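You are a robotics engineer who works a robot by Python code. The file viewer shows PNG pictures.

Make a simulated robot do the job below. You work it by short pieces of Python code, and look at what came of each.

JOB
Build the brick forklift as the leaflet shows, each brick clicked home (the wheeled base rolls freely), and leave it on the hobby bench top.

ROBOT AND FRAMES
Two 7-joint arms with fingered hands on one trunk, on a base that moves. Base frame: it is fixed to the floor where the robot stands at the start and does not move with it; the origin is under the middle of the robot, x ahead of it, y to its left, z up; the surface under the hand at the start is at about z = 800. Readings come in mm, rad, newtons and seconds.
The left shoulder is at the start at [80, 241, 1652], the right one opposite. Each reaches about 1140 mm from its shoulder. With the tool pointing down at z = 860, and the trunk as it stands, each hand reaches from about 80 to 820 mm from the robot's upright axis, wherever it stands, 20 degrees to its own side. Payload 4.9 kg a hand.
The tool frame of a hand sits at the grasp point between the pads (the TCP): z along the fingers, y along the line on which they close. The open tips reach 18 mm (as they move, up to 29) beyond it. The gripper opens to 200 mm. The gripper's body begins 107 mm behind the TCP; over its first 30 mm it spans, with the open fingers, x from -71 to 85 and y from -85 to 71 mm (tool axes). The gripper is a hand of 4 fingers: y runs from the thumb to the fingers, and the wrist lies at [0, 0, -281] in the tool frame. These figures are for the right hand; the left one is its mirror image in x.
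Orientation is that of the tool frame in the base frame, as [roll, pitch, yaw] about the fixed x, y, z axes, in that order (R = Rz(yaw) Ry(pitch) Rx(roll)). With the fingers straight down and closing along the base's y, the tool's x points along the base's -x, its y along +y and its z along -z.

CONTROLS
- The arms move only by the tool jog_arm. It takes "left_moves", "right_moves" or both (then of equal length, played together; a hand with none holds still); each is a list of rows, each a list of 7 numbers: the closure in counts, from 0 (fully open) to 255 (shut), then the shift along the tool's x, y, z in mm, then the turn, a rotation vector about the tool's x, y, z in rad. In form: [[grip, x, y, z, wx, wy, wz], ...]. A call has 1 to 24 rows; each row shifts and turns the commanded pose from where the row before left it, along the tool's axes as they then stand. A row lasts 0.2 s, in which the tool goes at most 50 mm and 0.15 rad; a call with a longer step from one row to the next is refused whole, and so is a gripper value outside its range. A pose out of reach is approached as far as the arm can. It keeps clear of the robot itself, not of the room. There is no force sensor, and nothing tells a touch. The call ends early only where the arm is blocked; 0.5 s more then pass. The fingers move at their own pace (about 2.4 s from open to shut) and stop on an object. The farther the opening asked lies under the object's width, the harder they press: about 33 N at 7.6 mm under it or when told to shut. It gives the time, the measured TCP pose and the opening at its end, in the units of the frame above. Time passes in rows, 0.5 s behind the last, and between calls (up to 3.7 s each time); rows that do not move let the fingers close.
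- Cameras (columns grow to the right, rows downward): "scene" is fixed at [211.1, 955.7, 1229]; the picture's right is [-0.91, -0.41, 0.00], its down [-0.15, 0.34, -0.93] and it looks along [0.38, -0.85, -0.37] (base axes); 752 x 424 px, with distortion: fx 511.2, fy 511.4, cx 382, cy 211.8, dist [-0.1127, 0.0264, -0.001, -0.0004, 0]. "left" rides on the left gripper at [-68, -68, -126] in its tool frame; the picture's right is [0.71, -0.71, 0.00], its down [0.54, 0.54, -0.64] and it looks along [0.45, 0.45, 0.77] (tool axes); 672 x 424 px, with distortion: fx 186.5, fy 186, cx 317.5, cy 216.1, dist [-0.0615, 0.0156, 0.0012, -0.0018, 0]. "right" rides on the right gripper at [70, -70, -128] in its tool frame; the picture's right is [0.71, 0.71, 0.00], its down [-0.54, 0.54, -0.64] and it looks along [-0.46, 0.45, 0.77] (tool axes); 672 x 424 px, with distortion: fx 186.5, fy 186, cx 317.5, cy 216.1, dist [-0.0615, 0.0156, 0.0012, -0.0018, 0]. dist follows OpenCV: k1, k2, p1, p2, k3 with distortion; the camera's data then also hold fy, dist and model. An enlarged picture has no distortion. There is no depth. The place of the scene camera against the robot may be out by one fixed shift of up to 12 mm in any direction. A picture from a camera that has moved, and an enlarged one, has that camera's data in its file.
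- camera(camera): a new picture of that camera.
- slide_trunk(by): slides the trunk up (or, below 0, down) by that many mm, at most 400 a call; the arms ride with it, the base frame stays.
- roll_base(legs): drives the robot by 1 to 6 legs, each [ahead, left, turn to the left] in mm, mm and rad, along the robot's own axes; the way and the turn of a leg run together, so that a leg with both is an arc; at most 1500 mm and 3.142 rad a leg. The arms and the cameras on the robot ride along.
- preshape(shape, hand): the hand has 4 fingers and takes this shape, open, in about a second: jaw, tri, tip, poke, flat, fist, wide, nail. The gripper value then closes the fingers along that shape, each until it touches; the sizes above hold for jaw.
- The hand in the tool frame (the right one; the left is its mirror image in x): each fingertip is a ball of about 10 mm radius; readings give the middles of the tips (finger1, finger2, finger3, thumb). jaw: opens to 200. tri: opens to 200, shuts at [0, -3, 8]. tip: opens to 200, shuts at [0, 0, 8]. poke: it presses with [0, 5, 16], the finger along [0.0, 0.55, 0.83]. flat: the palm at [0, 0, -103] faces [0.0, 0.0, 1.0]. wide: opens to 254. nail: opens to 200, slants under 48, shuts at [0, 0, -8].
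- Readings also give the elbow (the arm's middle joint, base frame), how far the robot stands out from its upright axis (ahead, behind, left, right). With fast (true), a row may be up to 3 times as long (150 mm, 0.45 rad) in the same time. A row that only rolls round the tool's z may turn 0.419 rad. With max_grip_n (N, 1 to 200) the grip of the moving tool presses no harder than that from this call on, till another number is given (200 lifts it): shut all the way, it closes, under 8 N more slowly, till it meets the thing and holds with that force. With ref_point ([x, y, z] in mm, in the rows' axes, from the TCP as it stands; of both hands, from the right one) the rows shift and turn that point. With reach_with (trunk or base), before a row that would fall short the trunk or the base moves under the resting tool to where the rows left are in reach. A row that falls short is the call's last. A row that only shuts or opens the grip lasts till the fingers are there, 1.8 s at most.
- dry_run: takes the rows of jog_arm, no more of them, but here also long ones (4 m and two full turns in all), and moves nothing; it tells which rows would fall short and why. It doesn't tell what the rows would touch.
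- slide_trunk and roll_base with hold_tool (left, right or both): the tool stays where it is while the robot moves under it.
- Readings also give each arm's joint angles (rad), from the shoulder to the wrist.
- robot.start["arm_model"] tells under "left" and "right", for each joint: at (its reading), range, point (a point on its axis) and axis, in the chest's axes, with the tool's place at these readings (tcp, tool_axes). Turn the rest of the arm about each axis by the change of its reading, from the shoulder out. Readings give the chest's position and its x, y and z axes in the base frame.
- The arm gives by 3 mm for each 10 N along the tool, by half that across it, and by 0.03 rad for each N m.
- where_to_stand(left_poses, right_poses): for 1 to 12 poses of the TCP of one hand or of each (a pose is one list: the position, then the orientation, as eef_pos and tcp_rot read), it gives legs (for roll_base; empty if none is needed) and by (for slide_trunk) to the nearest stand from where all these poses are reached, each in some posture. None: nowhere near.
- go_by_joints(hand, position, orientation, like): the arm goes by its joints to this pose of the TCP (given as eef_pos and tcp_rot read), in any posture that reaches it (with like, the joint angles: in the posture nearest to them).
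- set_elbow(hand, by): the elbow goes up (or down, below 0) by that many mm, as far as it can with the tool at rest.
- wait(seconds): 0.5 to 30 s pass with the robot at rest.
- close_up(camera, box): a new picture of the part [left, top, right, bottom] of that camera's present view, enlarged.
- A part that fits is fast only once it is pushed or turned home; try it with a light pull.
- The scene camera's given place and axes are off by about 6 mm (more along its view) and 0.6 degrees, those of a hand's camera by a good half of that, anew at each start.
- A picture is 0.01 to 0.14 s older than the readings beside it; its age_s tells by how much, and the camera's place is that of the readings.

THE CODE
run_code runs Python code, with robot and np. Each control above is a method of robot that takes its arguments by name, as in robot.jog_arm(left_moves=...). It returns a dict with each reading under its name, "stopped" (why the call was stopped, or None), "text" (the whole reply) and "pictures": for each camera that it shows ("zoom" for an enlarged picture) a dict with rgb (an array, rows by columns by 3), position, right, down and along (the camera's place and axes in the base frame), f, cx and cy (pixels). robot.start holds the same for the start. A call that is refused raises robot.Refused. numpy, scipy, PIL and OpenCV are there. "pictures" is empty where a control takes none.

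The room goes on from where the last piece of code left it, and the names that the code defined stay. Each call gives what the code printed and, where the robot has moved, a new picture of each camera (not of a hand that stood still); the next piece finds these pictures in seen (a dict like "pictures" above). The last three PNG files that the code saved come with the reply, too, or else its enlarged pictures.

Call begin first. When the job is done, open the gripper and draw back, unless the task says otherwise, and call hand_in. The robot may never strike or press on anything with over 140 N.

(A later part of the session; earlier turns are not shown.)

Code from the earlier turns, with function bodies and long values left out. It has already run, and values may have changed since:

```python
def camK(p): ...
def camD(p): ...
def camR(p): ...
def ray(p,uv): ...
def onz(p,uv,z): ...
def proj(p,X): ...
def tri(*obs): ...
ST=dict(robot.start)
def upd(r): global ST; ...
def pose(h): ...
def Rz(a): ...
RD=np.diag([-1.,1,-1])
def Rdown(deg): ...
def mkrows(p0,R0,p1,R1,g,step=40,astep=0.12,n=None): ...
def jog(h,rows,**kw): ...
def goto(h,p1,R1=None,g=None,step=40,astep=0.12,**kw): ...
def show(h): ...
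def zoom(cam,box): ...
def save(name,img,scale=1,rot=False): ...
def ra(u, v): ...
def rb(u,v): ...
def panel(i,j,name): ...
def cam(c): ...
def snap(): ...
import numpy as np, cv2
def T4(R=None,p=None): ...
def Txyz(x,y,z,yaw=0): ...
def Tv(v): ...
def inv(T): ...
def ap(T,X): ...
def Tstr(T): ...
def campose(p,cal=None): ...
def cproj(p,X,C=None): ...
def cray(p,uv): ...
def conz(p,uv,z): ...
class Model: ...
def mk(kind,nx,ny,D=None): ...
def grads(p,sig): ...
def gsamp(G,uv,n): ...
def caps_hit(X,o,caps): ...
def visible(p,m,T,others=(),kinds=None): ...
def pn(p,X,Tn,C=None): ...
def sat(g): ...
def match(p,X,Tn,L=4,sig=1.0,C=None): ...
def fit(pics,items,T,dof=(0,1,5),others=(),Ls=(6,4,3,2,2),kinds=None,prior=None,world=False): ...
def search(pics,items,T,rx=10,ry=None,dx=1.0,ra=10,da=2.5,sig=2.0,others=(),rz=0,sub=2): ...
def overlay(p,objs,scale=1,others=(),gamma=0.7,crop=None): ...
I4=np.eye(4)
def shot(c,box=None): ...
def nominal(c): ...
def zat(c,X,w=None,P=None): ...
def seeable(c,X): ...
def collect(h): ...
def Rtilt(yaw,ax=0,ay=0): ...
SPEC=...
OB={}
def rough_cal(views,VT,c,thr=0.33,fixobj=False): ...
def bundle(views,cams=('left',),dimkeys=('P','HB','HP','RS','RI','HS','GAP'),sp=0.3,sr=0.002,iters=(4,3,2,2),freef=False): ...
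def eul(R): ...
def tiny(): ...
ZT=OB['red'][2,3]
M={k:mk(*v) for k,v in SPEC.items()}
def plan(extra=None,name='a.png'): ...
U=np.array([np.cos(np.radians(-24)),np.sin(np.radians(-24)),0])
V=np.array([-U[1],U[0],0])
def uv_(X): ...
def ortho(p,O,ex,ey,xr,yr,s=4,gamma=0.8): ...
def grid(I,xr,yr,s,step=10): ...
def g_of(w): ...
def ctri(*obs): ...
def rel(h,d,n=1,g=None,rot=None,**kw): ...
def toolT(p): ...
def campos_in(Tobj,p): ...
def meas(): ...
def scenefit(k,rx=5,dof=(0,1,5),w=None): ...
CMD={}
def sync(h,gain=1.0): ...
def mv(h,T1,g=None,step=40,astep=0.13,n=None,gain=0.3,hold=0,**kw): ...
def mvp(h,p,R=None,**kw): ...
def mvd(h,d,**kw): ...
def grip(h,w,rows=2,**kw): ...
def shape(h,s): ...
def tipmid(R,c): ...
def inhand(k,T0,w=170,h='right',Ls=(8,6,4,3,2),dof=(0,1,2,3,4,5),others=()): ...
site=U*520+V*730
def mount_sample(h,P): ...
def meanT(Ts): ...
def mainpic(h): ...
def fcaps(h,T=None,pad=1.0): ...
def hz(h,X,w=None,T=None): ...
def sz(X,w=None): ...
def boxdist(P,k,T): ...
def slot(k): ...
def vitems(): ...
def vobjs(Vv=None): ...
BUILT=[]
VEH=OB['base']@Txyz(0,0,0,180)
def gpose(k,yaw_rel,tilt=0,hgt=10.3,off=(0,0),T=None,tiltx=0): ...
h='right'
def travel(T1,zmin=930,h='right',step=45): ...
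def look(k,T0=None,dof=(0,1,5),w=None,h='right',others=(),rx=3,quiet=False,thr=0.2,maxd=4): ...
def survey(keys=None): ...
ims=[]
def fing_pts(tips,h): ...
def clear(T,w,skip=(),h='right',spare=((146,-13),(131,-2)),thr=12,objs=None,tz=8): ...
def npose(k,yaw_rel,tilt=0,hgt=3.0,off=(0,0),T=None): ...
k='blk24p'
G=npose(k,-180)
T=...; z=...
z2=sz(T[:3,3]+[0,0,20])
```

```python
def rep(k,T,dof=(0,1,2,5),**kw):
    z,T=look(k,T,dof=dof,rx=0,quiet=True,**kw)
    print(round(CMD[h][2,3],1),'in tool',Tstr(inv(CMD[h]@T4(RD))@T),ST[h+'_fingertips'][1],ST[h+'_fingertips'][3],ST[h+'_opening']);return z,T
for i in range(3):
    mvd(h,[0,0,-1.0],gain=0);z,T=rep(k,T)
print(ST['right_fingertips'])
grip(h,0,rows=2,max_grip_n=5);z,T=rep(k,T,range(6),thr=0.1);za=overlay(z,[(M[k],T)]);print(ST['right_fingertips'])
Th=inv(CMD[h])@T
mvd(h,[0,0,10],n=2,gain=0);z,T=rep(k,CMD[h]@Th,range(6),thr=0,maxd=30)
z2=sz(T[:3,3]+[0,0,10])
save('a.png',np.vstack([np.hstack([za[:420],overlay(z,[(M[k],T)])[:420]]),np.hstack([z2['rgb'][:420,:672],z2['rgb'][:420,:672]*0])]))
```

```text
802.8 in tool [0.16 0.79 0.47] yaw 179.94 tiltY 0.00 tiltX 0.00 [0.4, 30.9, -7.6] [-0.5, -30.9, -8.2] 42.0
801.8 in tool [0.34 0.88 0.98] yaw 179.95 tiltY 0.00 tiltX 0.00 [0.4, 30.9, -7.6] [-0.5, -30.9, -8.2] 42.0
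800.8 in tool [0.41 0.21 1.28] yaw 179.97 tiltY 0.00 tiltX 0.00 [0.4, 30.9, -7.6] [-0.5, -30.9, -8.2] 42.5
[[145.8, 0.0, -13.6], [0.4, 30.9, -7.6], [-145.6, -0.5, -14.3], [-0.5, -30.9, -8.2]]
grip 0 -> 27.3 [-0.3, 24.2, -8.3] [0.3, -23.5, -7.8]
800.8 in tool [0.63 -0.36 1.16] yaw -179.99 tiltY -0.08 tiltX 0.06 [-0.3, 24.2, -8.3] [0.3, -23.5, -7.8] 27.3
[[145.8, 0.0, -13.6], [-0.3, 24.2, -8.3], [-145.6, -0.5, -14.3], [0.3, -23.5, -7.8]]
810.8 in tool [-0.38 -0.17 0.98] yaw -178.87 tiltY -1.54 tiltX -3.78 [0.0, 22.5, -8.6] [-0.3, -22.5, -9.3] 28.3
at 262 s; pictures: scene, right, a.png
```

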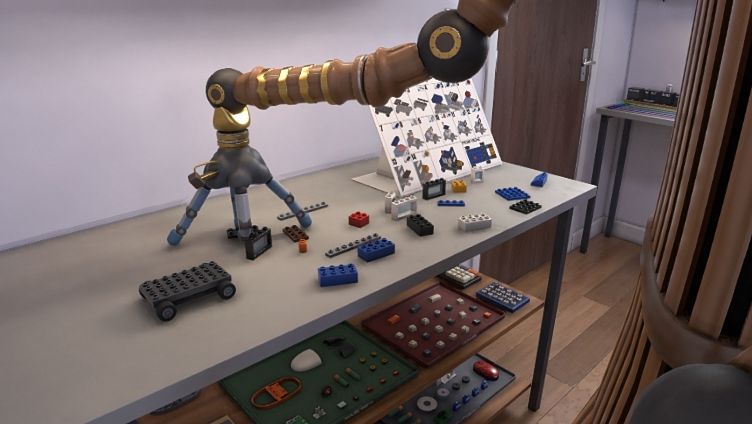

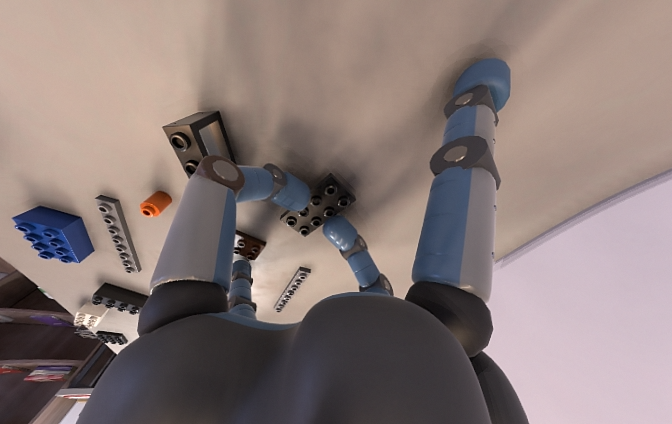

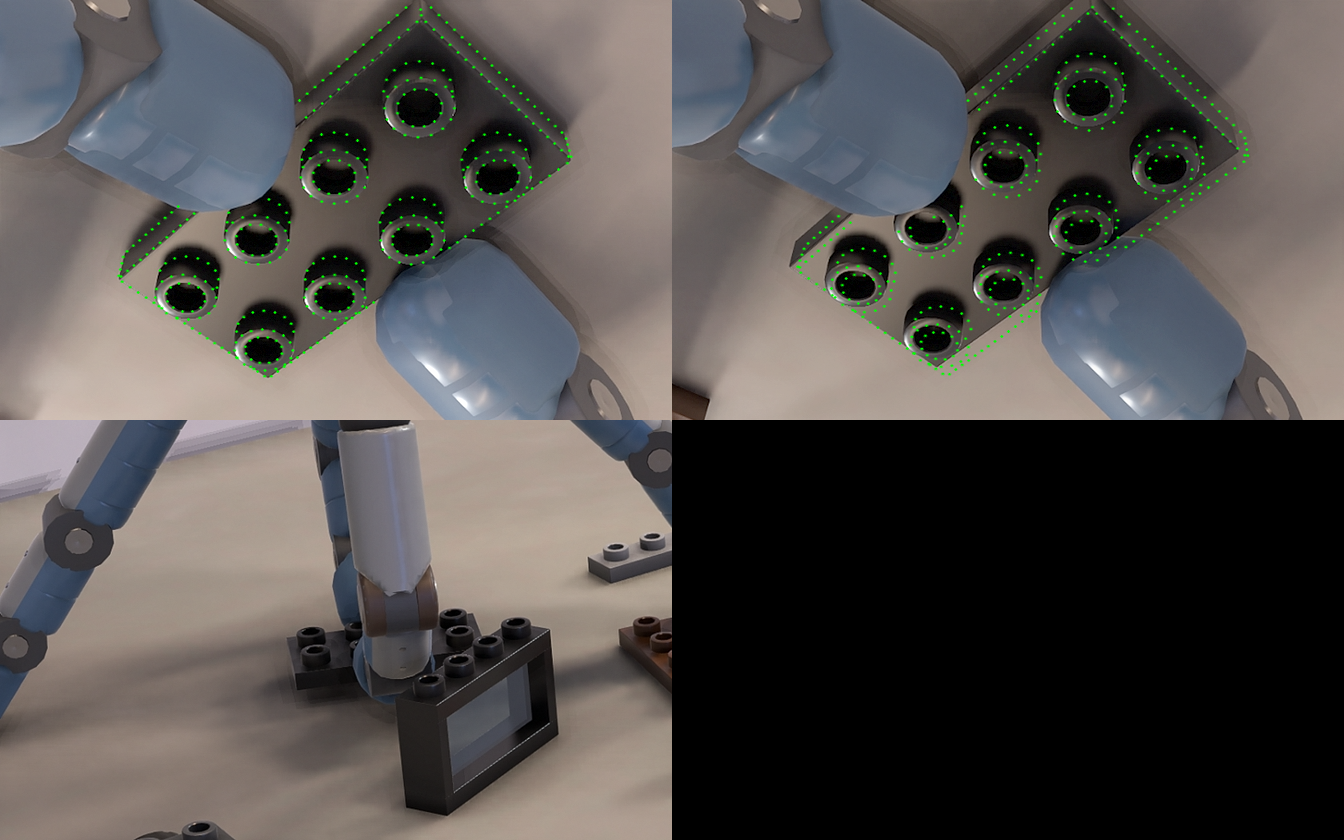

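```python
def track(k,T,rz=3,rx=2,w=None,others=(),dof=range(6),thr=0.2,quiet=False):
    z=hz(h,ap(T,np.array([0,0,M[k].H*0.6])),w or max(112,SPEC[k][1]*22,SPEC[k][2]*30))
    T1,i1=fit([z],[(M[k],I4)],T,dof,Ls=(8,6,4,3,2),others=others)
    if i1['sc']<0.3:
        T2,s=search([z],[(M[k],I4)],T,rx,dx=0.5,ra=0,rz=rz,sub=5,others=others,sig=1.5)
        T2,i2=fit([z],[(M[k],I4)],T2,dof,Ls=(12,8,6,4,3,2),others=others)
        if i2['sc']>i1['sc']:T1,i1=T2,i2
    if not quiet: print('t%.1f z%.1f'%(ST['time'],CMD[h][2,3]),k,'in tool',Tstr(inv(CMD[h]@T4(RD))@T1),round(i1['sc'],2),ST[h+'_opening'])
    if i1['sc']<thr: save('bad.png',overlay(z,[(M[k],T1)]));raise RuntimeError('poor track '+k)
    return z,T1
z,T=track(k,CMD[h]@Th);print(ST['right_fingertips'])
Th=inv(CMD[h])@T
mvd(h,[0,0,10],n=2,gain=0);z,T=track(k,CMD[h]@Th);Th=inv(CMD[h])@T
for i in range(2):
    upd(robot.wait(seconds=3));z,T=track(k,CMD[h]@Th);Th=inv(CMD[h])@T
print(ST['right_fingertips'])
save('a.png',overlay(z,[(M[k],T)]))
```

```text
t262.2 z810.8 blk24p in tool [0.53 -1.03 -0.72] yaw 179.69 tiltY -0.28 tiltX -0.35 0.42 28.3
[[132.2, -0.4, -1.6], [0.0, 22.5, -8.6], [-128.1, 0.0, 0.3], [-0.3, -22.5, -9.3]]
t263.0 z820.8 blk24p in tool [0.53 -1.02 -0.67] yaw 179.71 tiltY -0.26 tiltX -0.39 0.41 28.3
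t266.0 z820.8 blk24p in tool [0.53 -1.02 -0.66] yaw 179.71 tiltY -0.26 tiltX -0.38 0.41 28.3
t269.0 z820.8 blk24p in tool [0.53 -1.02 -0.66] yaw 179.72 tiltY -0.26 tiltX -0.38 0.41 28.3
[[126.5, -0.3, 0.8], [0.0, 22.5, -8.6], [-120.8, -0.4, 3.2], [-0.3, -22.5, -9.3]]
at 269 s; pictures: scene, right, a.png
```

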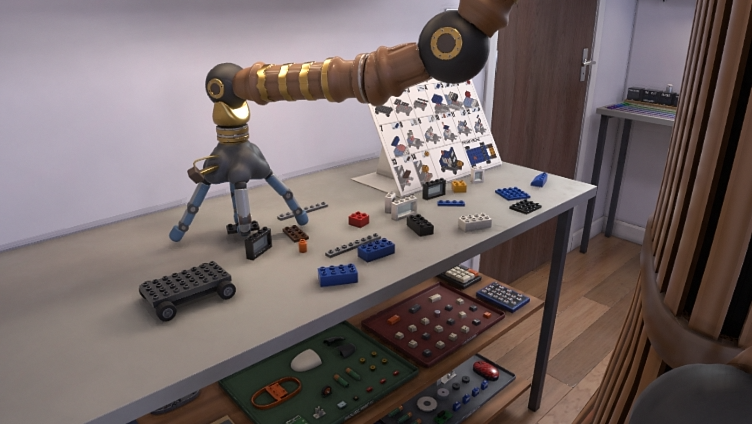

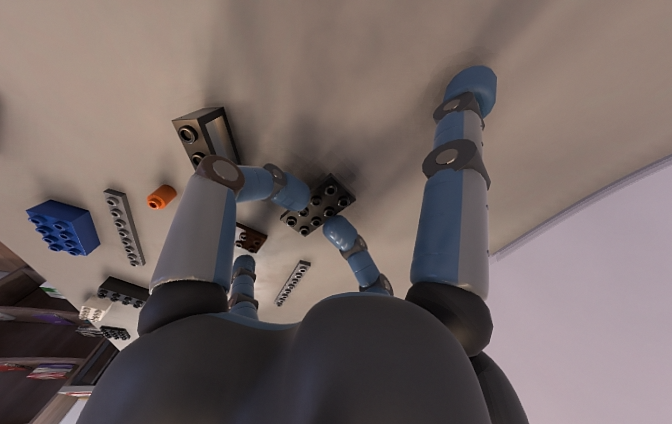

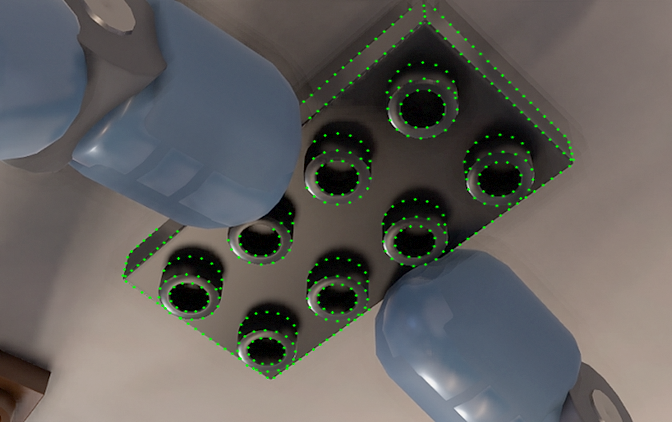

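```python
def vfit(z,held=None,dof=(0,1,2,5),Vv=None,rx=0):
    Vv=VEH if Vv is None else Vv;zs=z if isinstance(z,list) else [z]
    oth=[] if held is None else [held]
    if rx: Vv,s=search(zs,vitems(),Vv,rx,ry=2.5,dx=0.8,ra=0,sub=7,others=oth,sig=1.5,rz=0.8)
    return fit(zs,vitems(),Vv,dof,others=oth,Ls=(8,6,4,3,2))
def symslot(k,T):
    n={'round':1,'slope':1}.get(SPEC[k][0],4 if SPEC[k][1]==SPEC[k][2] else 2)
    c=[slot(k)@Txyz(0,0,0,360/n*i) for i in range(n)]
    return max(c,key=lambda S:(VEH@S)[:3,0]@T[:3,0])
HOLD={}
def both(k,rx=0,draw=False,thr=0.15):
    """measure held part and vehicle in the same pictures; returns error of part in its slot frame"""
    global VEH
    T=CMD[h]@HOLD['T']
    z,T=track(k,T,others=vobjs(),quiet=True,thr=thr);HOLD['T']=inv(CMD[h])@T
    z2=hz(h,ap(VEH,np.array([HOLD['S'][0,3]*0.5,0,HOLD['S'][2,3]*0.7])),200)
    Vv,i=vfit([z,z2],(M[k],T),rx=rx)
    if i['sc']<0.25: Vv,i=vfit([z,z2],(M[k],T),rx=5)
    if i['sc']<0.2: save('bad.png',overlay(z2,vobjs(Vv)+[(M[k],T)]));raise RuntimeError('poor vehicle fit')
    VEH=Vv;OB['base']=VEH
    S=VEH@HOLD['S'];E=T4(VEH[:3,:3].T)@T4(None,T[:3,3]-S[:3,3])@T4(T[:3,:3]@S[:3,:3].T@VEH[:3,:3])
    print('t%.0f z%.1f err(veh axes)'%(ST['time'],CMD[h][2,3]),Tstr(E),'| inhand',HOLD['T'][:3,3],'veh',VEH[:3,3],round(i['sc'],2),ST[h+'_opening'])
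    HOLD['E']=E;HOLD['z']=(z,z2,T)
    return E
def target(k,dz,rot=True,lvl=1.0):
    S=T4(None,[0,0,dz])@VEH@HOLD['S'];T1=S@inv(HOLD['T'])
    if SPEC[k][0]=='round' or not rot:
        T1=CMD[h].copy();T1[:3,3]+=S[:3,3]-(CMD[h]@HOLD['T'])[:3,3]
    return T1
def pics(k,scene=True,name='a.png'):
    z,z2,T=HOLD['z'];ims=[overlay(z,[(M[k],T,(255,255,0))]+vobjs())[:420]]
    if scene: ims.append((255*(sz((VEH@HOLD['S'])[:3,3])['rgb'][:420]/255.)**0.7).astype(np.uint8))
    save(name,np.hstack(ims))
HOLD['T']=inv(CMD[h])@T;HOLD['S']=symslot(k,T)
travel(target(k,25),zmin=890,step=30);both(k,rx=4)
mv(h,target(k,12),step=6,gain=0);both(k)
mv(h,target(k,7),step=3,gain=0);both(k)
mv(h,target(k,7),step=3,gain=0);both(k)
pics(k)
```

```text
t273 z859.7 err(veh axes) [1.39 -0.84 23.39] yaw -0.29 tiltY -0.13 tiltX -1.57 | inhand [-0.53 -0.55  1.06] veh [771.   458.31 834.92] 0.37 27.6
t274 z848.3 err(veh axes) [-0.45 0.10 12.83] yaw 0.06 tiltY -0.06 tiltX -0.08 | inhand [-0.76 -0.38  1.42] veh [770.8  457.68 833.73] 0.38 27.6
t275 z842.4 err(veh axes) [1.47 -0.24 6.30] yaw 0.08 tiltY 0.02 tiltX 0.05 | inhand [-0.64 -0.46  1.26] veh [771.63 459.05 834.59] 0.38 27.6
t275 z843.1 err(veh axes) [0.11 -0.11 7.30] yaw 0.06 tiltY 0.02 tiltX -0.01 | inhand [-0.64 -0.46  1.27] veh [771.77 459.11 834.29] 0.39 27.6
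at 275 s; pictures: scene, right, a.png
```

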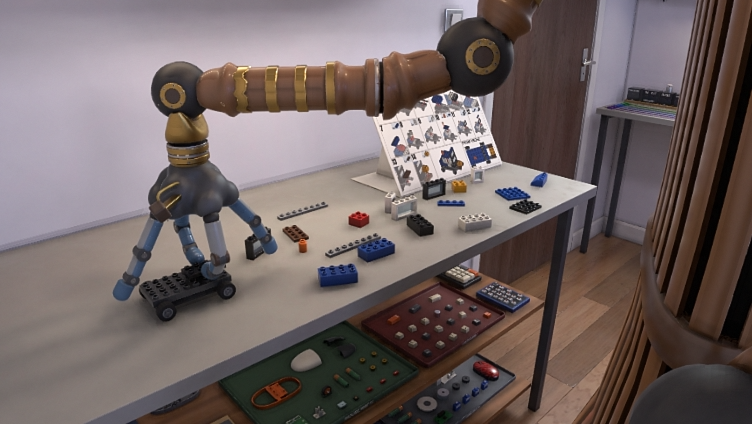

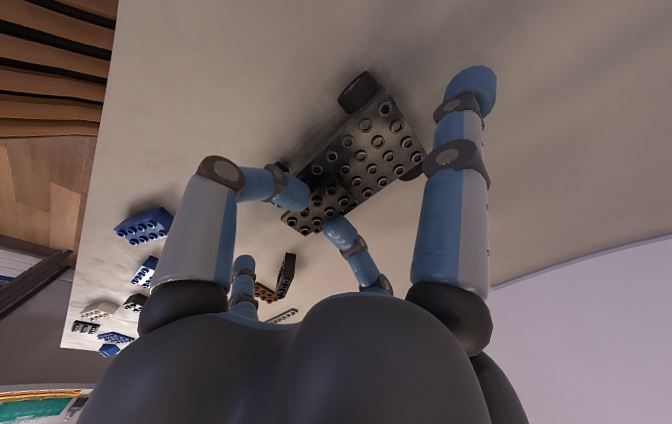

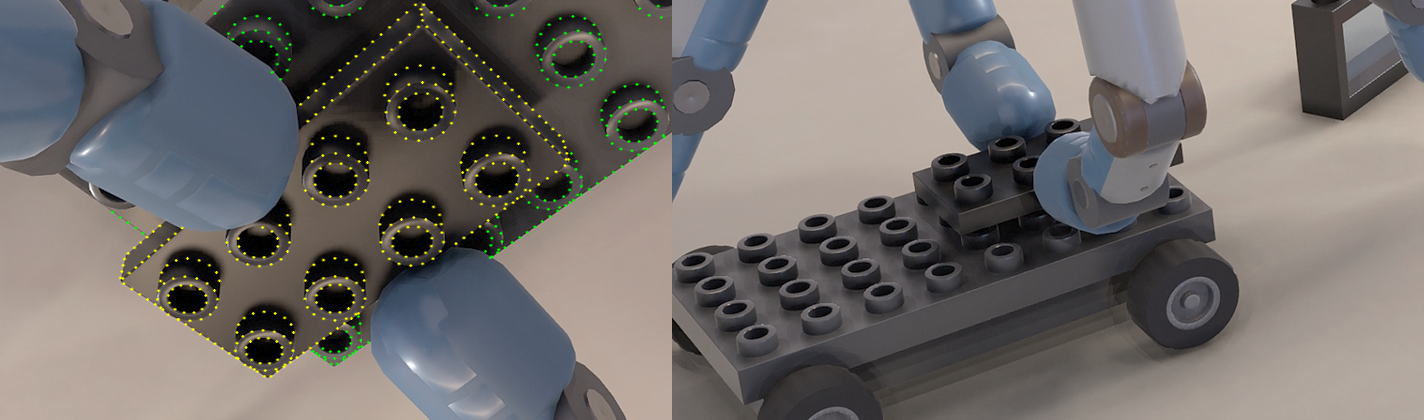

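```python
for dz in [5.5,4.5]:
    mv(h,target(k,dz),step=3,gain=0);E=both(k)
    if np.hypot(*E[:2,3])>0.4: mv(h,target(k,dz),gain=0);E=both(k)
for i in range(4):
    mvd(h,[0,0,-1],gain=0);E=both(k)
pics(k)
```

```text
t276 z841.3 err(veh axes) [-0.31 -0.85 5.28] yaw 0.13 tiltY 0.01 tiltX 1.27 | inhand [-0.65 -0.81  1.44] veh [772.14 458.6  834.33] 0.4 26.9
t276 z841.5 err(veh axes) [-0.25 1.06 5.65] yaw -0.29 tiltY -0.05 tiltX 0.13 | inhand [-0.63 -0.84  1.38] veh [770.89 458.91 834.24] 0.41 27.0
t277 z840.4 err(veh axes) [-0.42 -1.00 4.64] yaw 0.18 tiltY 0.05 tiltX 0.01 | inhand [-0.57 -0.89  1.3 ] veh [771.68 458.15 834.18] 0.41 27.0
t278 z840.3 err(veh axes) [-0.09 0.07 3.85] yaw 0.17 tiltY -0.02 tiltX 0.03 | inhand [-0.57 -0.89  1.29] veh [771.65 458.07 834.84] 0.4 27.0
t278 z839.3 err(veh axes) [0.13 0.21 3.52] yaw -0.05 tiltY -0.14 tiltX 0.05 | inhand [-0.64 -0.87  1.36] veh [771.56 458.27 834.09] 0.39 27.0
t279 z838.3 err(veh axes) [0.17 0.23 3.15] yaw -0.08 tiltY -0.29 tiltX 0.40 | inhand [-0.69 -0.87  1.15] veh [771.52 458.28 833.67] 0.4 27.3
t279 z837.3 err(veh axes) [0.15 0.21 3.16] yaw -0.08 tiltY -0.30 tiltX 0.39 | inhand [-0.67 -0.89  1.08] veh [771.51 458.28 832.73] 0.4 27.3
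t280 z836.3 err(veh axes) [0.16 0.22 3.11] yaw -0.11 tiltY -0.37 tiltX 0.38 | inhand [-0.69 -0.69  0.65] veh [771.69 458.2  832.22] 0.39 27.7
at 280 s; pictures: scene, right, a.png
```

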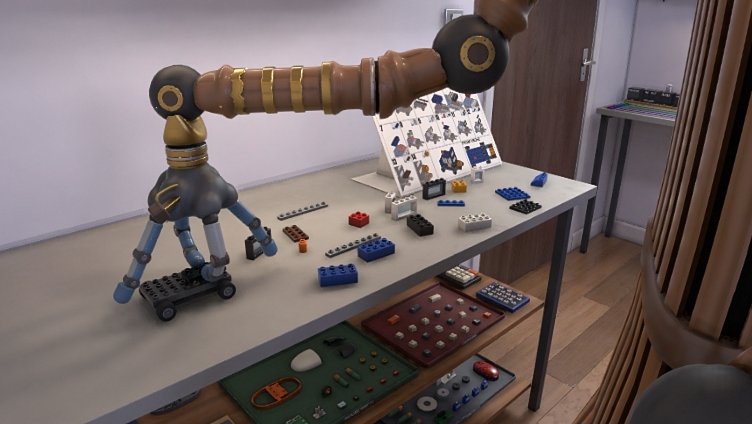

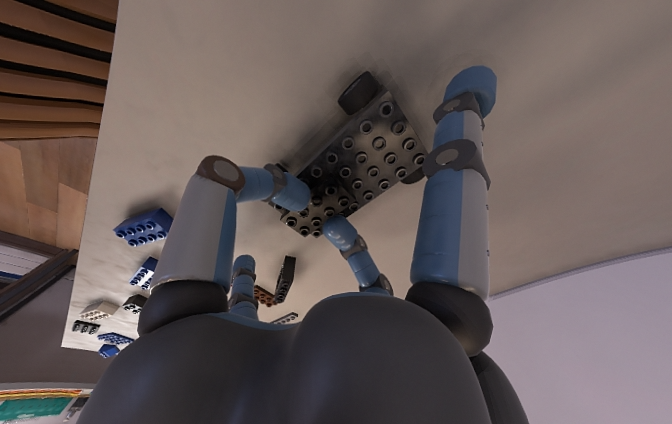

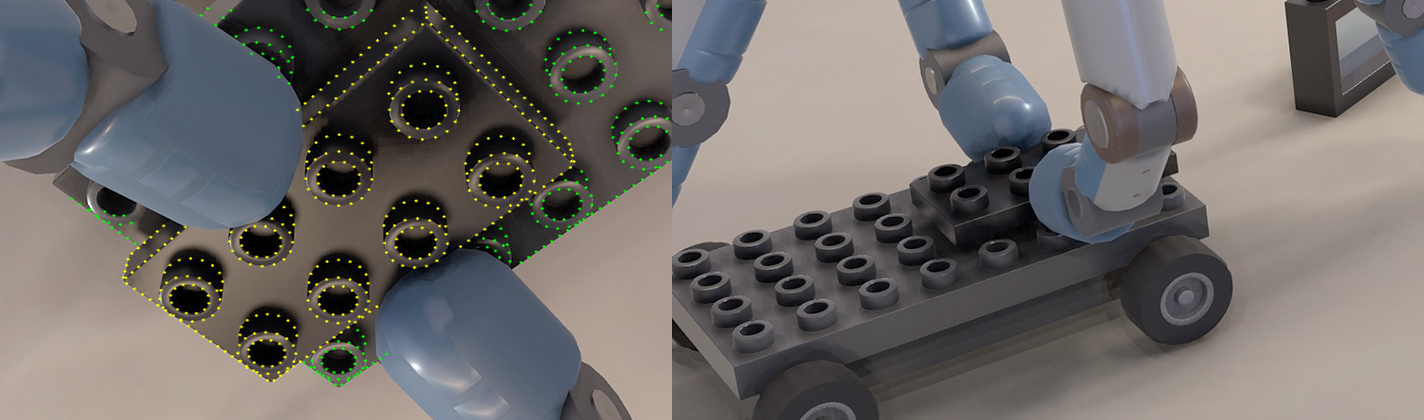

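```python
mvd(h,[0,0,1.2],gain=0)
grip(h,41,rows=3)
mvd(h,[0,0,14],step=5,gain=0)
def check(k,S=None,draw=True,T0=None,dz0=1.5,useS=True):
    """pose of a loose or seated part against its slot, from hand and scene camera"""
    global VEH
    S=HOLD['S'] if S is None else S
    its=[it for it,n in zip(vitems(),['base']+BUILT) if n!=k]
    T=VEH@S@Txyz(0,0,dz0) if T0 is None else T0
    z=hz(h,ap(T,np.array([0,0,M[k].H*0.6])),max(112,SPEC[k][1]*22,SPEC[k][2]*30));z2=hz(h,ap(VEH,np.array([S[0,3]*0.5,0,S[2,3]*0.7])),200)
    out=[]
    for nm,zs,dof in [('hand',[z,z2],range(6))]+([('scene',[sz(ap(VEH,np.array([S[0,3]*0.6,0,S[2,3]*0.8])),150)],(0,1,2,3,4,5))] if useS else []):
        Tl=inv(VEH)@T
        Vv,s=search(zs,its,VEH,3,ry=3,dx=0.75,ra=0,sub=7,others=[(M[k],T)],sig=1.5,rz=1.5 if nm=='hand' else 0)
        Vv,i=fit(zs,its,Vv,(0,1,2,5),others=[(M[k],Vv@Tl)],Ls=(8,6,4,3,2))
        oth=[(m,Vv@t) for m,t in its];best=None
        for d in((0,) if T0 is not None else (-1.5,0,1.5)):
            Tp,j=fit(zs[:1],[(M[k],I4)],Vv@Tl@Txyz(0,0,d),dof,others=oth,Ls=(8,6,4,3,2),prior=None if nm=='hand' else (Vv@Tl,np.r_[[.7]*2,3,[.03]*3]))
            if best is None or j['sc']>best[1]['sc']:best=(Tp,j)
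        Tp,j=best;Sw=Vv@S
        E=T4(Vv[:3,:3].T)@T4(None,Tp[:3,3]-Sw[:3,3])@T4(Tp[:3,:3]@Sw[:3,:3].T@Vv[:3,:3])
        print(' ',nm,k,'err',Tstr(E),'sc',round(j['sc'],2),round(i['sc'],2),'veh',Tstr(Vv)[:34])
        if nm=='hand' and i['sc']>0.2: VEH=Vv;OB['base']=VEH;HOLD['E']=E;T=Tp
        out.append(overlay(zs[0],[(M[k],Tp,(255,255,0))]+oth)[:420] if nm=='hand' else (255*(zs[0]['rgb'][:420]/255.)**0.7).astype(np.uint8))
    if draw: save('a.png',np.hstack(out))
    return T
VEH[2,3]=834.3
T=check(k)
```

```text
grip 41 -> 40.7 [-0.1, 30.0, -8.5] [-0.9, -30.0, -8.0]
  hand blk24p err [0.30 0.30 2.71] yaw -0.13 tiltY -0.35 tiltX 0.34 sc 0.43 0.4 veh [771.59 457.55 835.13] yaw -114.37
  scene blk24p err [0.12 0.37 3.29] yaw -0.17 tiltY -0.32 tiltX 0.69 sc 0.38 0.36 veh [771.75 458.41 835.78] yaw -114.19
at 283 s; pictures: scene, right, a.png
```

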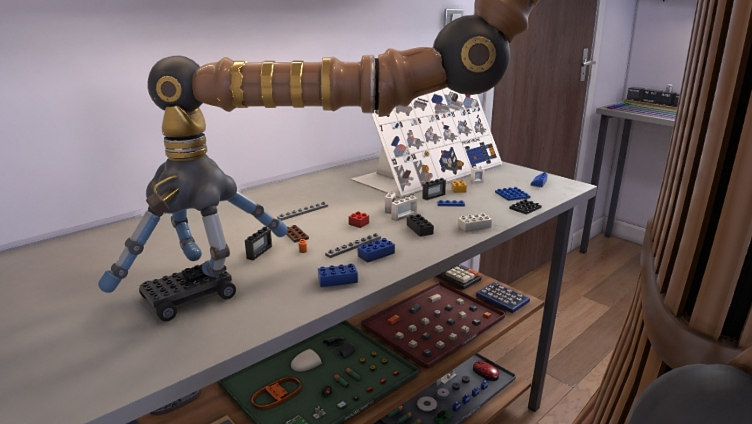

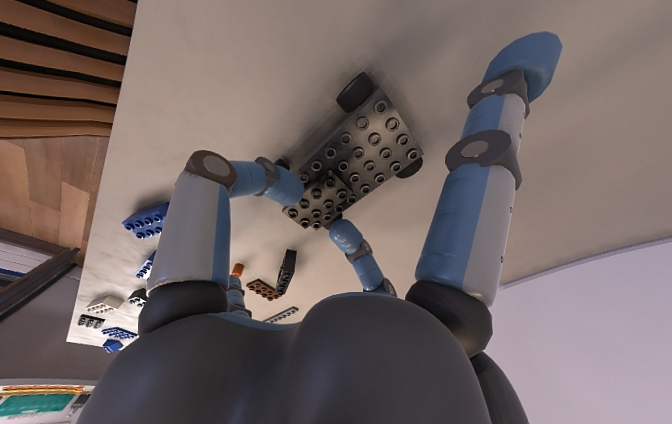

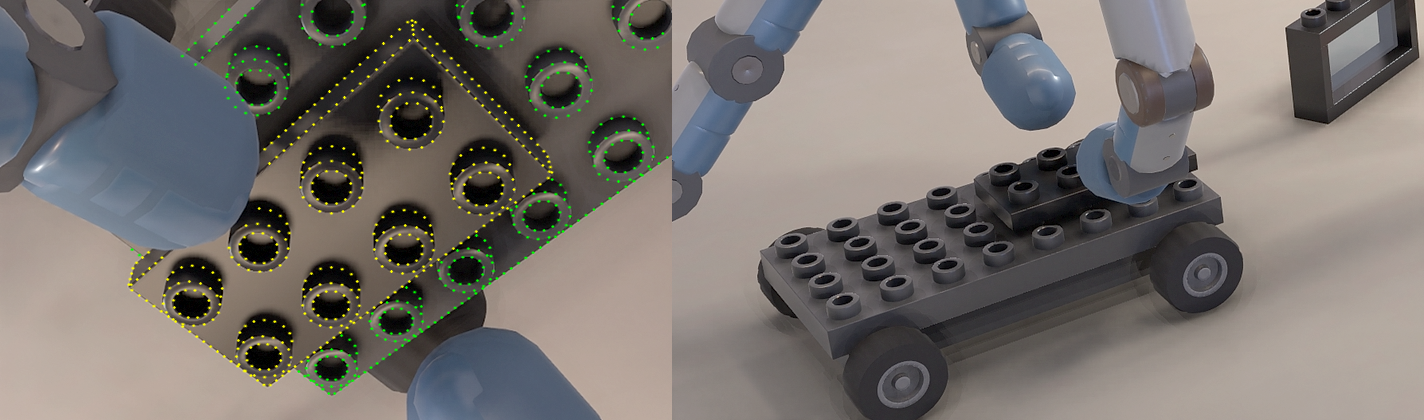

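```python
mvd(h,[0,0,40],step=15)
vy=np.degrees(np.arctan2(VEH[1,0],VEH[0,0]))
shape(h,'tip');grip(h,14,rows=2,max_grip_n=200)
c=ap(VEH@HOLD['S'],np.array([0,0,3+6.1+4.2+17.2]))
mvp(h,c+[0,0,20],Rdown(vy+90),astep=0.14)
mvp(h,c+[0,0,4],step=6,gain=0)
T=check(k,dz0=3,useS=False,draw=False)
for i in range(7):
    mvd(h,[0,0,-2],gain=0);Vz=VEH[2,3]
    T=check(k,useS=False,draw=False,dz0=np.clip(HOLD['E'][2,3],1.5,1.5));print(round(CMD[h][2,3],1),ST['right_eef_pos'],ST['right_fingertips'][1],ST['right_fingertips'][3])
    if HOLD['E'][2,3]<0.6:break
T=check(k)
```

```text
grip 14 -> 16.2 [0.1, 7.2, 2.8] [0.1, -11.5, 5.2]
  hand blk24p err [-0.16 0.05 3.35] yaw 0.19 tiltY 0.23 tiltX -0.03 sc 0.32 0.37 veh [771.63 456.36 834.82] yaw -114.04
  hand blk24p err [-0.14 0.06 3.40] yaw 0.16 tiltY 0.10 tiltX 0.04 sc 0.31 0.36 veh [771.19 456.60 834.54] yaw -114.05
867.9 [759.1, 428.1, 867.8] [-0.3, 16.7, 7.8] [-0.2, -16.6, 8.1]
  hand blk24p err [-0.21 0.09 3.32] yaw 0.16 tiltY 0.14 tiltX 0.08 sc 0.31 0.34 veh [771.17 456.21 834.85] yaw -114.06
865.9 [759.3, 428.9, 865.9] [-0.3, 16.7, 7.8] [-0.2, -16.6, 8.1]
  hand blk24p err [-0.16 0.07 3.36] yaw 0.15 tiltY 0.20 tiltX 0.02 sc 0.3 0.36 veh [771.17 456.22 834.58] yaw -114.05
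863.9 [760.2, 427.6, 863.2] [-0.3, 16.7, 7.8] [-0.2, -16.6, 8.1]
  hand blk24p err [-0.19 0.07 3.35] yaw 0.15 tiltY 0.07 tiltX -0.13 sc 0.32 0.35 veh [770.95 455.85 834.53] yaw -114.05
861.9 [758.0, 427.3, 861.3] [-0.1, 16.6, 8.1] [-0.2, -16.6, 8.1]
  hand blk24p err [-0.22 0.07 3.32] yaw 0.18 tiltY 0.04 tiltX -0.17 sc 0.31 0.35 veh [771.16 456.08 833.44] yaw -114.03
859.9 [758.3, 428.4, 860.7] [0.4, 15.9, 7.2] [-0.3, -16.7, 8.0]
  hand blk24p err [-0.22 -0.09 3.49] yaw 0.34 tiltY 0.78 tiltX -1.38 sc 0.3 0.36 veh [771.05 456.47 831.20] yaw -114.00
857.9 [758.8, 428.7, 860.7] [0.4, 15.9, 7.2] [-0.7, -15.2, 7.9]
  hand blk24p err [-0.09 0.01 3.37] yaw 0.15 tiltY -0.20 tiltX -0.21 sc 0.3 0.35 veh [770.93 456.34 829.57] yaw -113.98
855.9 [759.7, 430.0, 860.1] [0.4, 15.9, 7.2] [0.5, -16.9, 7.5]
  hand blk24p err [-0.09 -0.00 3.37] yaw 0.13 tiltY -0.20 tiltX -0.15 sc 0.31 0.35 veh [770.95 456.33 829.55] yaw -113.99
  scene blk24p err [0.03 0.08 7.02] yaw 0.20 tiltY -0.12 tiltX 0.15 sc 0.35 0.13 veh [785.77 447.11 822.17] yaw -114.16
at 297 s; pictures: scene, right, a.png
```

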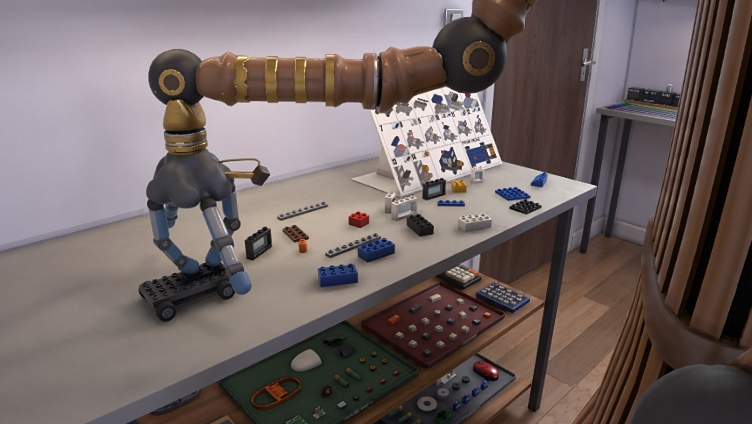

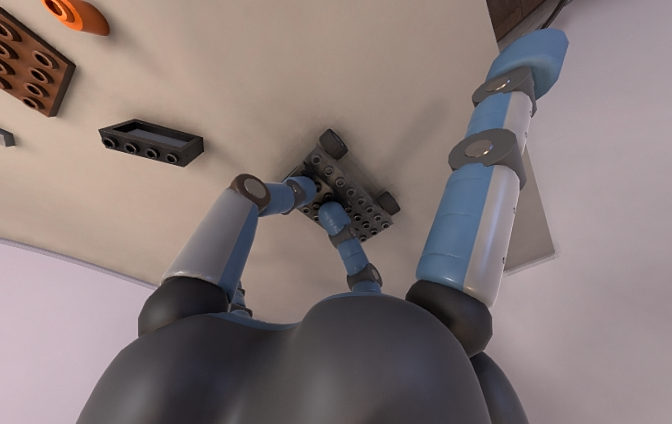

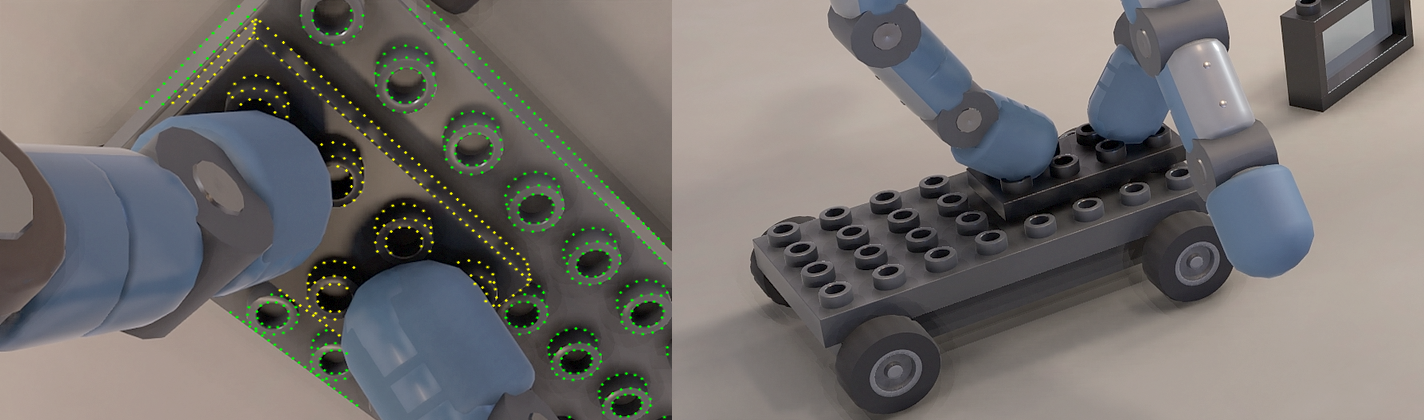

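```python
for i in range(6):
    mvd(h,[0,0,-2],gain=0);VEH[2,3]-=1.5
    T=check(k,useS=False,draw=False);print(round(CMD[h][2,3],1),ST['right_eef_pos'],'F~',round((ST['right_eef_pos'][2]-CMD[h][2,3])/0.3),ST['right_fingertips'][1],ST['right_fingertips'][3])
    if HOLD['E'][2,3]<0.6:break
save('a.png',(255*(sz(site+[0,0,845])['rgb']/255.)**0.7).astype(np.uint8))
```

```text
hand blk24p err [-0.34 -0.05 3.13] yaw 0.32 tiltY 0.59 tiltX -1.79 sc 0.29 0.33 veh [770.66 455.79 827.53] yaw -113.98
853.9 [759.5, 429.5, 860.1] F~ 21 [-0.2, 14.9, 7.6] [-0.5, -16.3, 7.5]
  hand blk24p err [-0.37 0.01 2.92] yaw 0.27 tiltY 0.86 tiltX -1.61 sc 0.29 0.33 veh [771.07 456.75 825.81] yaw -113.97
851.9 [759.9, 430.4, 859.8] F~ 26 [-0.1, 16.0, 7.6] [-0.6, -15.6, 7.6]
  hand blk24p err [0.64 -0.55 2.15] yaw -0.37 tiltY -1.40 tiltX -0.26 sc 0.29 0.33 veh [771.04 456.63 826.07] yaw -113.98
849.9 [760.4, 430.2, 857.9] F~ 27 [-0.1, 16.0, 7.6] [-0.8, -15.7, 6.9]
  hand blk24p err [0.32 -0.25 0.91] yaw -0.12 tiltY -0.43 tiltX -0.20 sc 0.32 0.33 veh [771.04 456.49 824.35] yaw -114.01
847.9 [760.3, 430.1, 857.5] F~ 32 [-0.3, 15.1, 6.5] [-0.2, -16.1, 8.1]
  hand blk24p err [0.26 -0.28 0.97] yaw -0.19 tiltY -0.62 tiltX -0.21 sc 0.31 0.3 veh [770.80 456.03 822.51] yaw -113.95
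845.9 [759.6, 430.2, 857.7] F~ 39 [0.3, 15.1, 8.3] [-0.2, -16.1, 8.1]
  hand blk24p err [0.34 -0.33 1.18] yaw -0.18 tiltY -0.71 tiltX -0.26 sc 0.31 0.28 veh [770.93 456.33 820.58] yaw -113.93
843.9 [759.9, 430.7, 857.3] F~ 45 [-0.5, 15.0, 6.9] [-0.5, -16.7, 7.0]
at 302 s; pictures: scene, right, a.png
```

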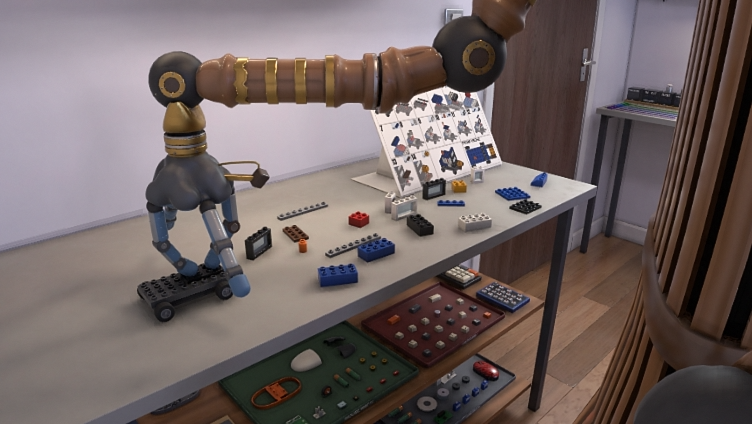

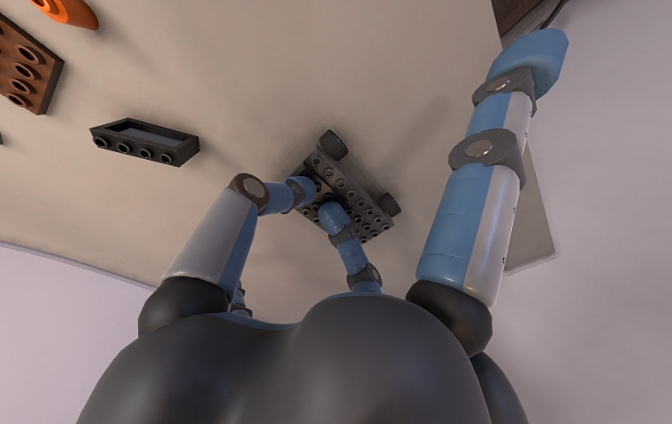

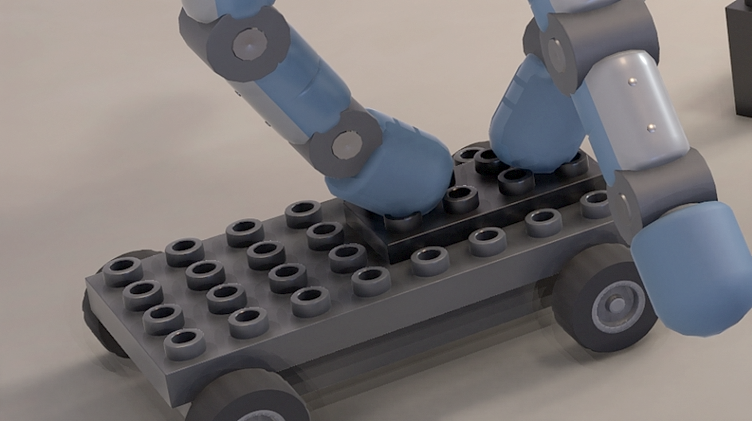

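```python
mvd(h,[0,0,14],step=3,gain=0);mvd(h,[0,0,25],step=10,gain=0.4);VEH[2,3]=834.6
grip(h,90)
mvd(h,VEH[:3,0]*10,gain=0.3)
T=check(k,dz0=0)
```

```text
grip 90 -> 90.0 [0.2, 54.8, 7.7] [0.0, -54.8, 7.7]
  hand blk24p err [-1.16 0.71 -1.75] yaw 0.18 tiltY 0.66 tiltX -0.04 sc 0.27 0.29 veh [773.44 461.79 834.42] yaw -114.03
  scene blk24p err [-0.37 0.50 -0.14] yaw 0.74 tiltY 0.52 tiltX 0.34 sc 0.27 0.29 veh [773.36 464.55 836.32] yaw -114.19
at 306 s; pictures: scene, right, a.png
```

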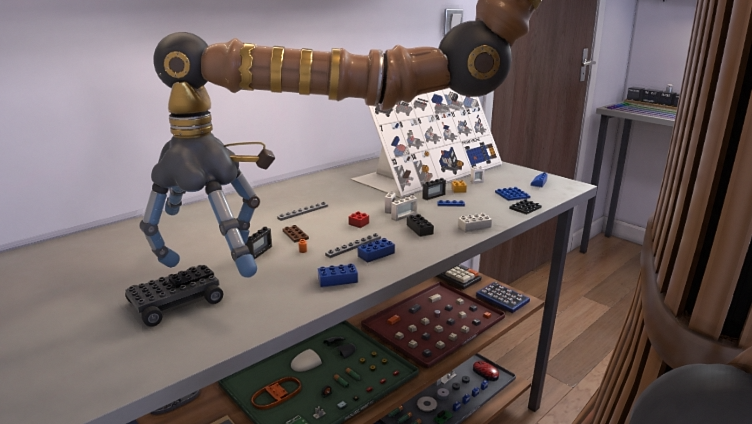

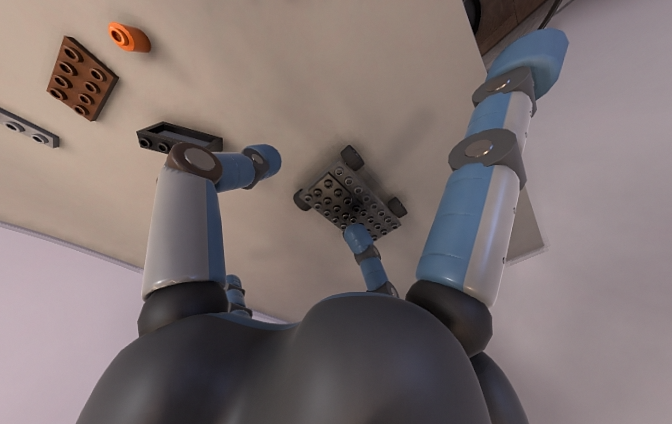

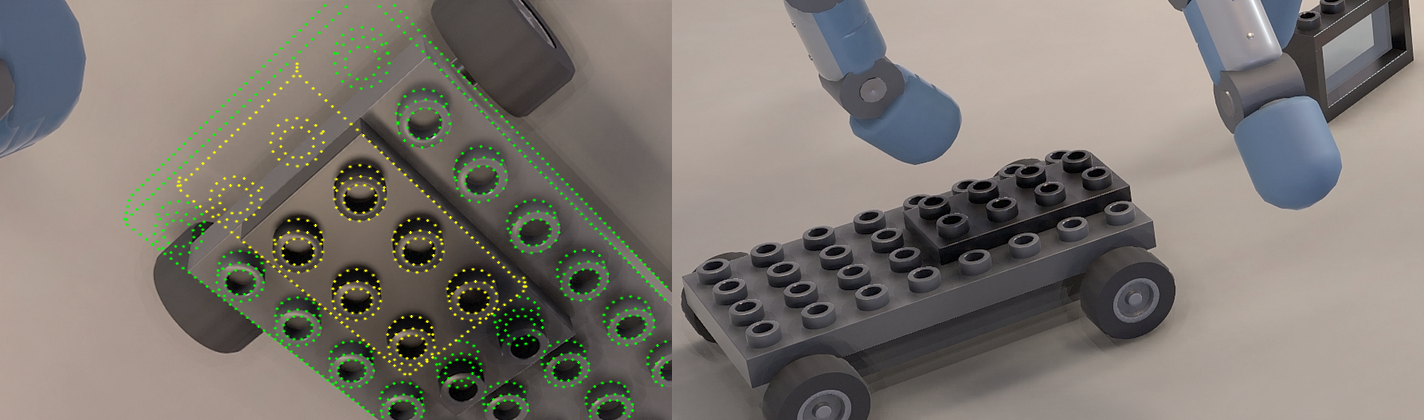

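```python
BUILT.append('blk24p')
VS=Txyz(771.75,458.4,835.7,-114.2)
def vscene(extra=(),rx=45,quiet=False):
    global VS
    z=sz(ap(VS,np.array([0,0,15.])),230)
    T,s=search([z],vitems(),VS,rx,ry=3,dx=1.0,ra=0,sub=7,sig=1.2,others=extra)
    T,i=fit([z],vitems(),T,(0,1,5),Ls=(4,3,2,2),others=extra)
    if not quiet: print('scene veh',Tstr(T)[:38],'moved',(inv(VS)@T)[:2,3],round(i['sc'],2))
    if i['sc']<0.22: save('bad.png',overlay(z,vobjs(T)));raise RuntimeError('vehicle not found')
    VS=T;return z
z=vscene();upd(robot.wait(seconds=2));z=vscene()
z=sz(VS[:3,3]);xr=(-75,75);yr=(-15,40)
save('a.png',grid(ortho(z,ap(VS,np.array([0,-47,0.])),VS[:3,0],-VS[:3,2],xr,yr,8,0.6),xr,yr,8,5))
z2=hz(h,VS[:3,3],230);xr=(-75,75);yr=(-60,60)
save('b.png',grid(ortho(z2,ap(VS,np.array([0,0,-18.])),VS[:3,0],-VS[:3,1],xr,yr,5,0.6),xr,yr,5,10))
```

```text
scene veh [780.89 478.44 835.70] yaw -114.11 til moved [-22.03   0.12] 0.42
scene veh [780.87 478.42 835.70] yaw -114.12 til moved [ 0.03 -0.01] 0.42
at 308 s; pictures: scene, a.png, b.png
```

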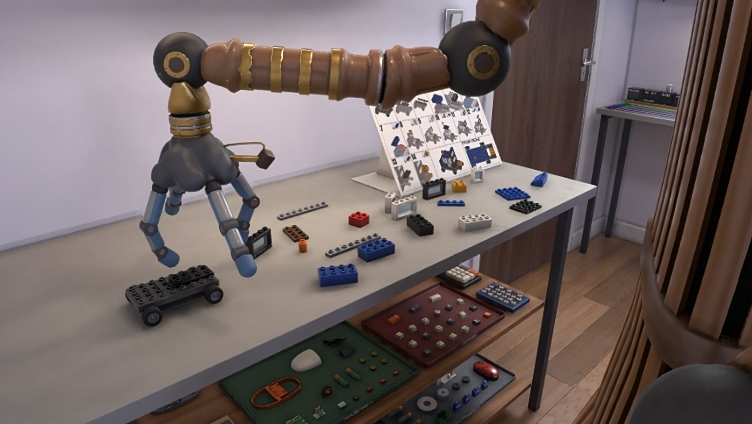

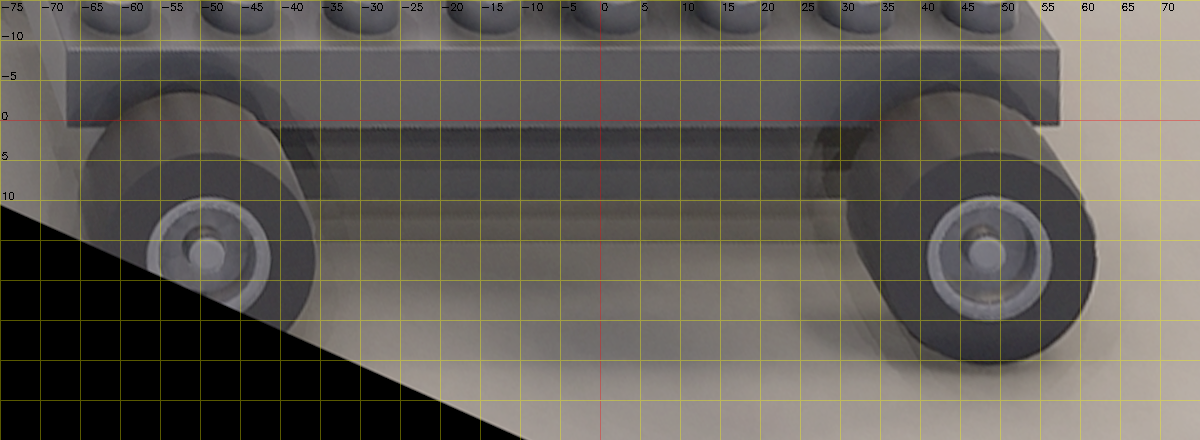

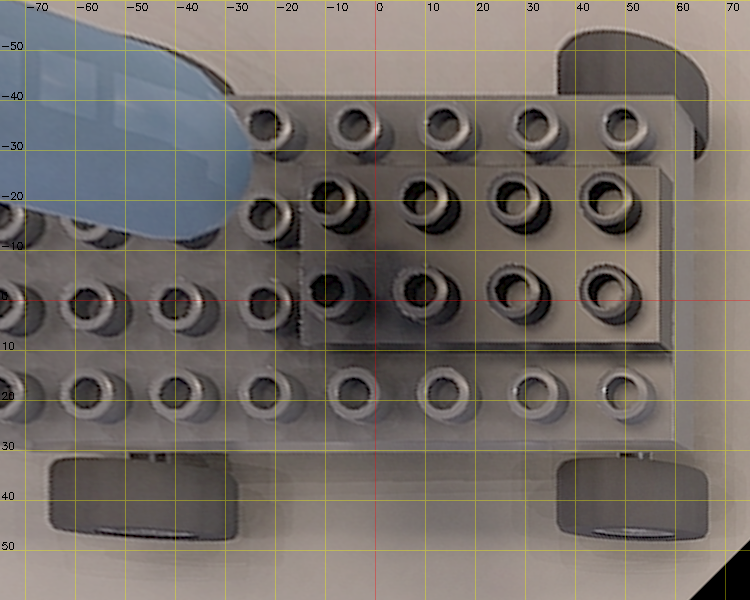

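```python
def mkbase():
    m=mk('base',8,4);m.X=list(m.X);m.T=list(m.T);m.K=list(m.K);m.cyl=list(m.cyl)
    for sx in(-1,1):
        for sy in(-1,1):
            m.circ([sx*49,sy*49,-18.4],13.3,1,28,ax=1);m.circ([sx*49,sy*49,-18.4],7.7,1,20,ax=1)
            ex=[(np.array([np.cos(a_),0,np.sin(a_)]),np.cos(a_)*sx*49-18.4*np.sin(a_)+13.5) for a_ in np.radians([45,135,225,315])]
            m.solid([sx*49-13.5,min(sy*33.5,sy*48.8),-32],[sx*49+13.5,max(sy*33.5,sy*48.8),-5],ex)
    m.solid([-60,-28,-24],[60,28,-9]);return m.done()
M['base']=mkbase()
OFFS=np.array([-0.4,-1.0,-1.1])   # hand-camera frame minus scene frame near the site
def vsync(**kw):
    global VEH
    vscene(**kw);VEH=T4(None,OFFS)@VS;OB['base']=VEH
def check(k,S=None,draw=True,T0=None,ds=(0,1.5,3),useS=True):
    global VEH
    S=HOLD['S'] if S is None else S
    its=[it for it,n in zip(vitems(),['base']+BUILT) if n!=k];out=[];HOLD['chk']={}
    if useS: vsync(extra=[] if k in BUILT else [(M[k],VS@S@Txyz(0,0,1.5))],quiet=True)
    for nm in ['hand']+(['scene'] if useS else []):
        V0=VEH if nm=='hand' else VS
        Tl=S@Txyz(0,0,1.5) if T0 is None else inv(VEH)@T0
        c=ap(V0@Tl,np.array([0,0,M[k].H*0.5]))
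        zs=[hz(h,c,max(112,SPEC[k][1]*22,SPEC[k][2]*30)),hz(h,ap(V0,np.array([S[0,3]*0.5,0,S[2,3]*0.7])),200)] if nm=='hand' else [sz(c),sz(ap(V0,np.array([0,0,S[2,3]*0.5])),170)]
        Vv=V0
        if nm=='hand': Vv,s=search(zs,its,V0,3,ry=2.25,dx=0.75,ra=0,sub=7,others=[(M[k],V0@Tl)],sig=1.5,rz=1.5)
        Vv,i=fit(zs,its,Vv,(0,1,2,5) if nm=='hand' else (0,1,5),others=[(M[k],Vv@Tl)],Ls=(8,6,4,3,2) if nm=='hand' else (3,2))
        oth=[(m,Vv@t) for m,t in its];best=None
        for d in((None,) if T0 is not None else ds):
            Ti=Vv@(Tl if d is None else S@Txyz(0,0,d))
            Tp,j=fit(zs[:1],[(M[k],I4)],Ti,range(6),others=oth,Ls=(8,6,4,3,2) if nm=='hand' else (4,3,2,2),prior=(Ti,np.r_[[.15 if T0 is None else 1]*2,5,[.05]*3]))
            if best is None or j['sc']>best[1]['sc']:best=(Tp,j)
        Tp,j=best;Sw=Vv@S
        E=T4(Vv[:3,:3].T)@T4(None,Tp[:3,3]-Sw[:3,3])@T4(Tp[:3,:3]@Sw[:3,:3].T@Vv[:3,:3])
        print(' ',nm,k,'err',Tstr(E),'sc',round(j['sc'],2),round(i['sc'],2),'veh',Tstr(Vv)[:34]);HOLD['chk'][nm]=(E,j['sc'])
        if nm=='hand' and i['sc']>0.2: VEH=Vv;OB['base']=VEH;HOLD['E']=E;HOLD['Tp']=Tp
        out.append(overlay(zs[0],[(M[k],Tp,(255,255,0))]+oth)[:420] if nm=='hand' else (255*(zs[0]['rgb'][:420]/255.)**0.7).astype(np.uint8))
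    if draw: save('a.png',np.hstack(out))
    return HOLD['Tp']
T=check(k)
```

```text
hand blk24p err [-0.04 -0.03 0.13] yaw -0.02 tiltY -0.05 tiltX -0.17 sc 0.38 0.37 veh [779.93 476.32 834.29] yaw -114.11
  scene blk24p err [-0.06 0.02 0.05] yaw 0.22 tiltY 0.18 tiltX 0.13 sc 0.43 0.39 veh [780.90 478.30 835.70] yaw -114.12
at 308 s; pictures: a.png
```

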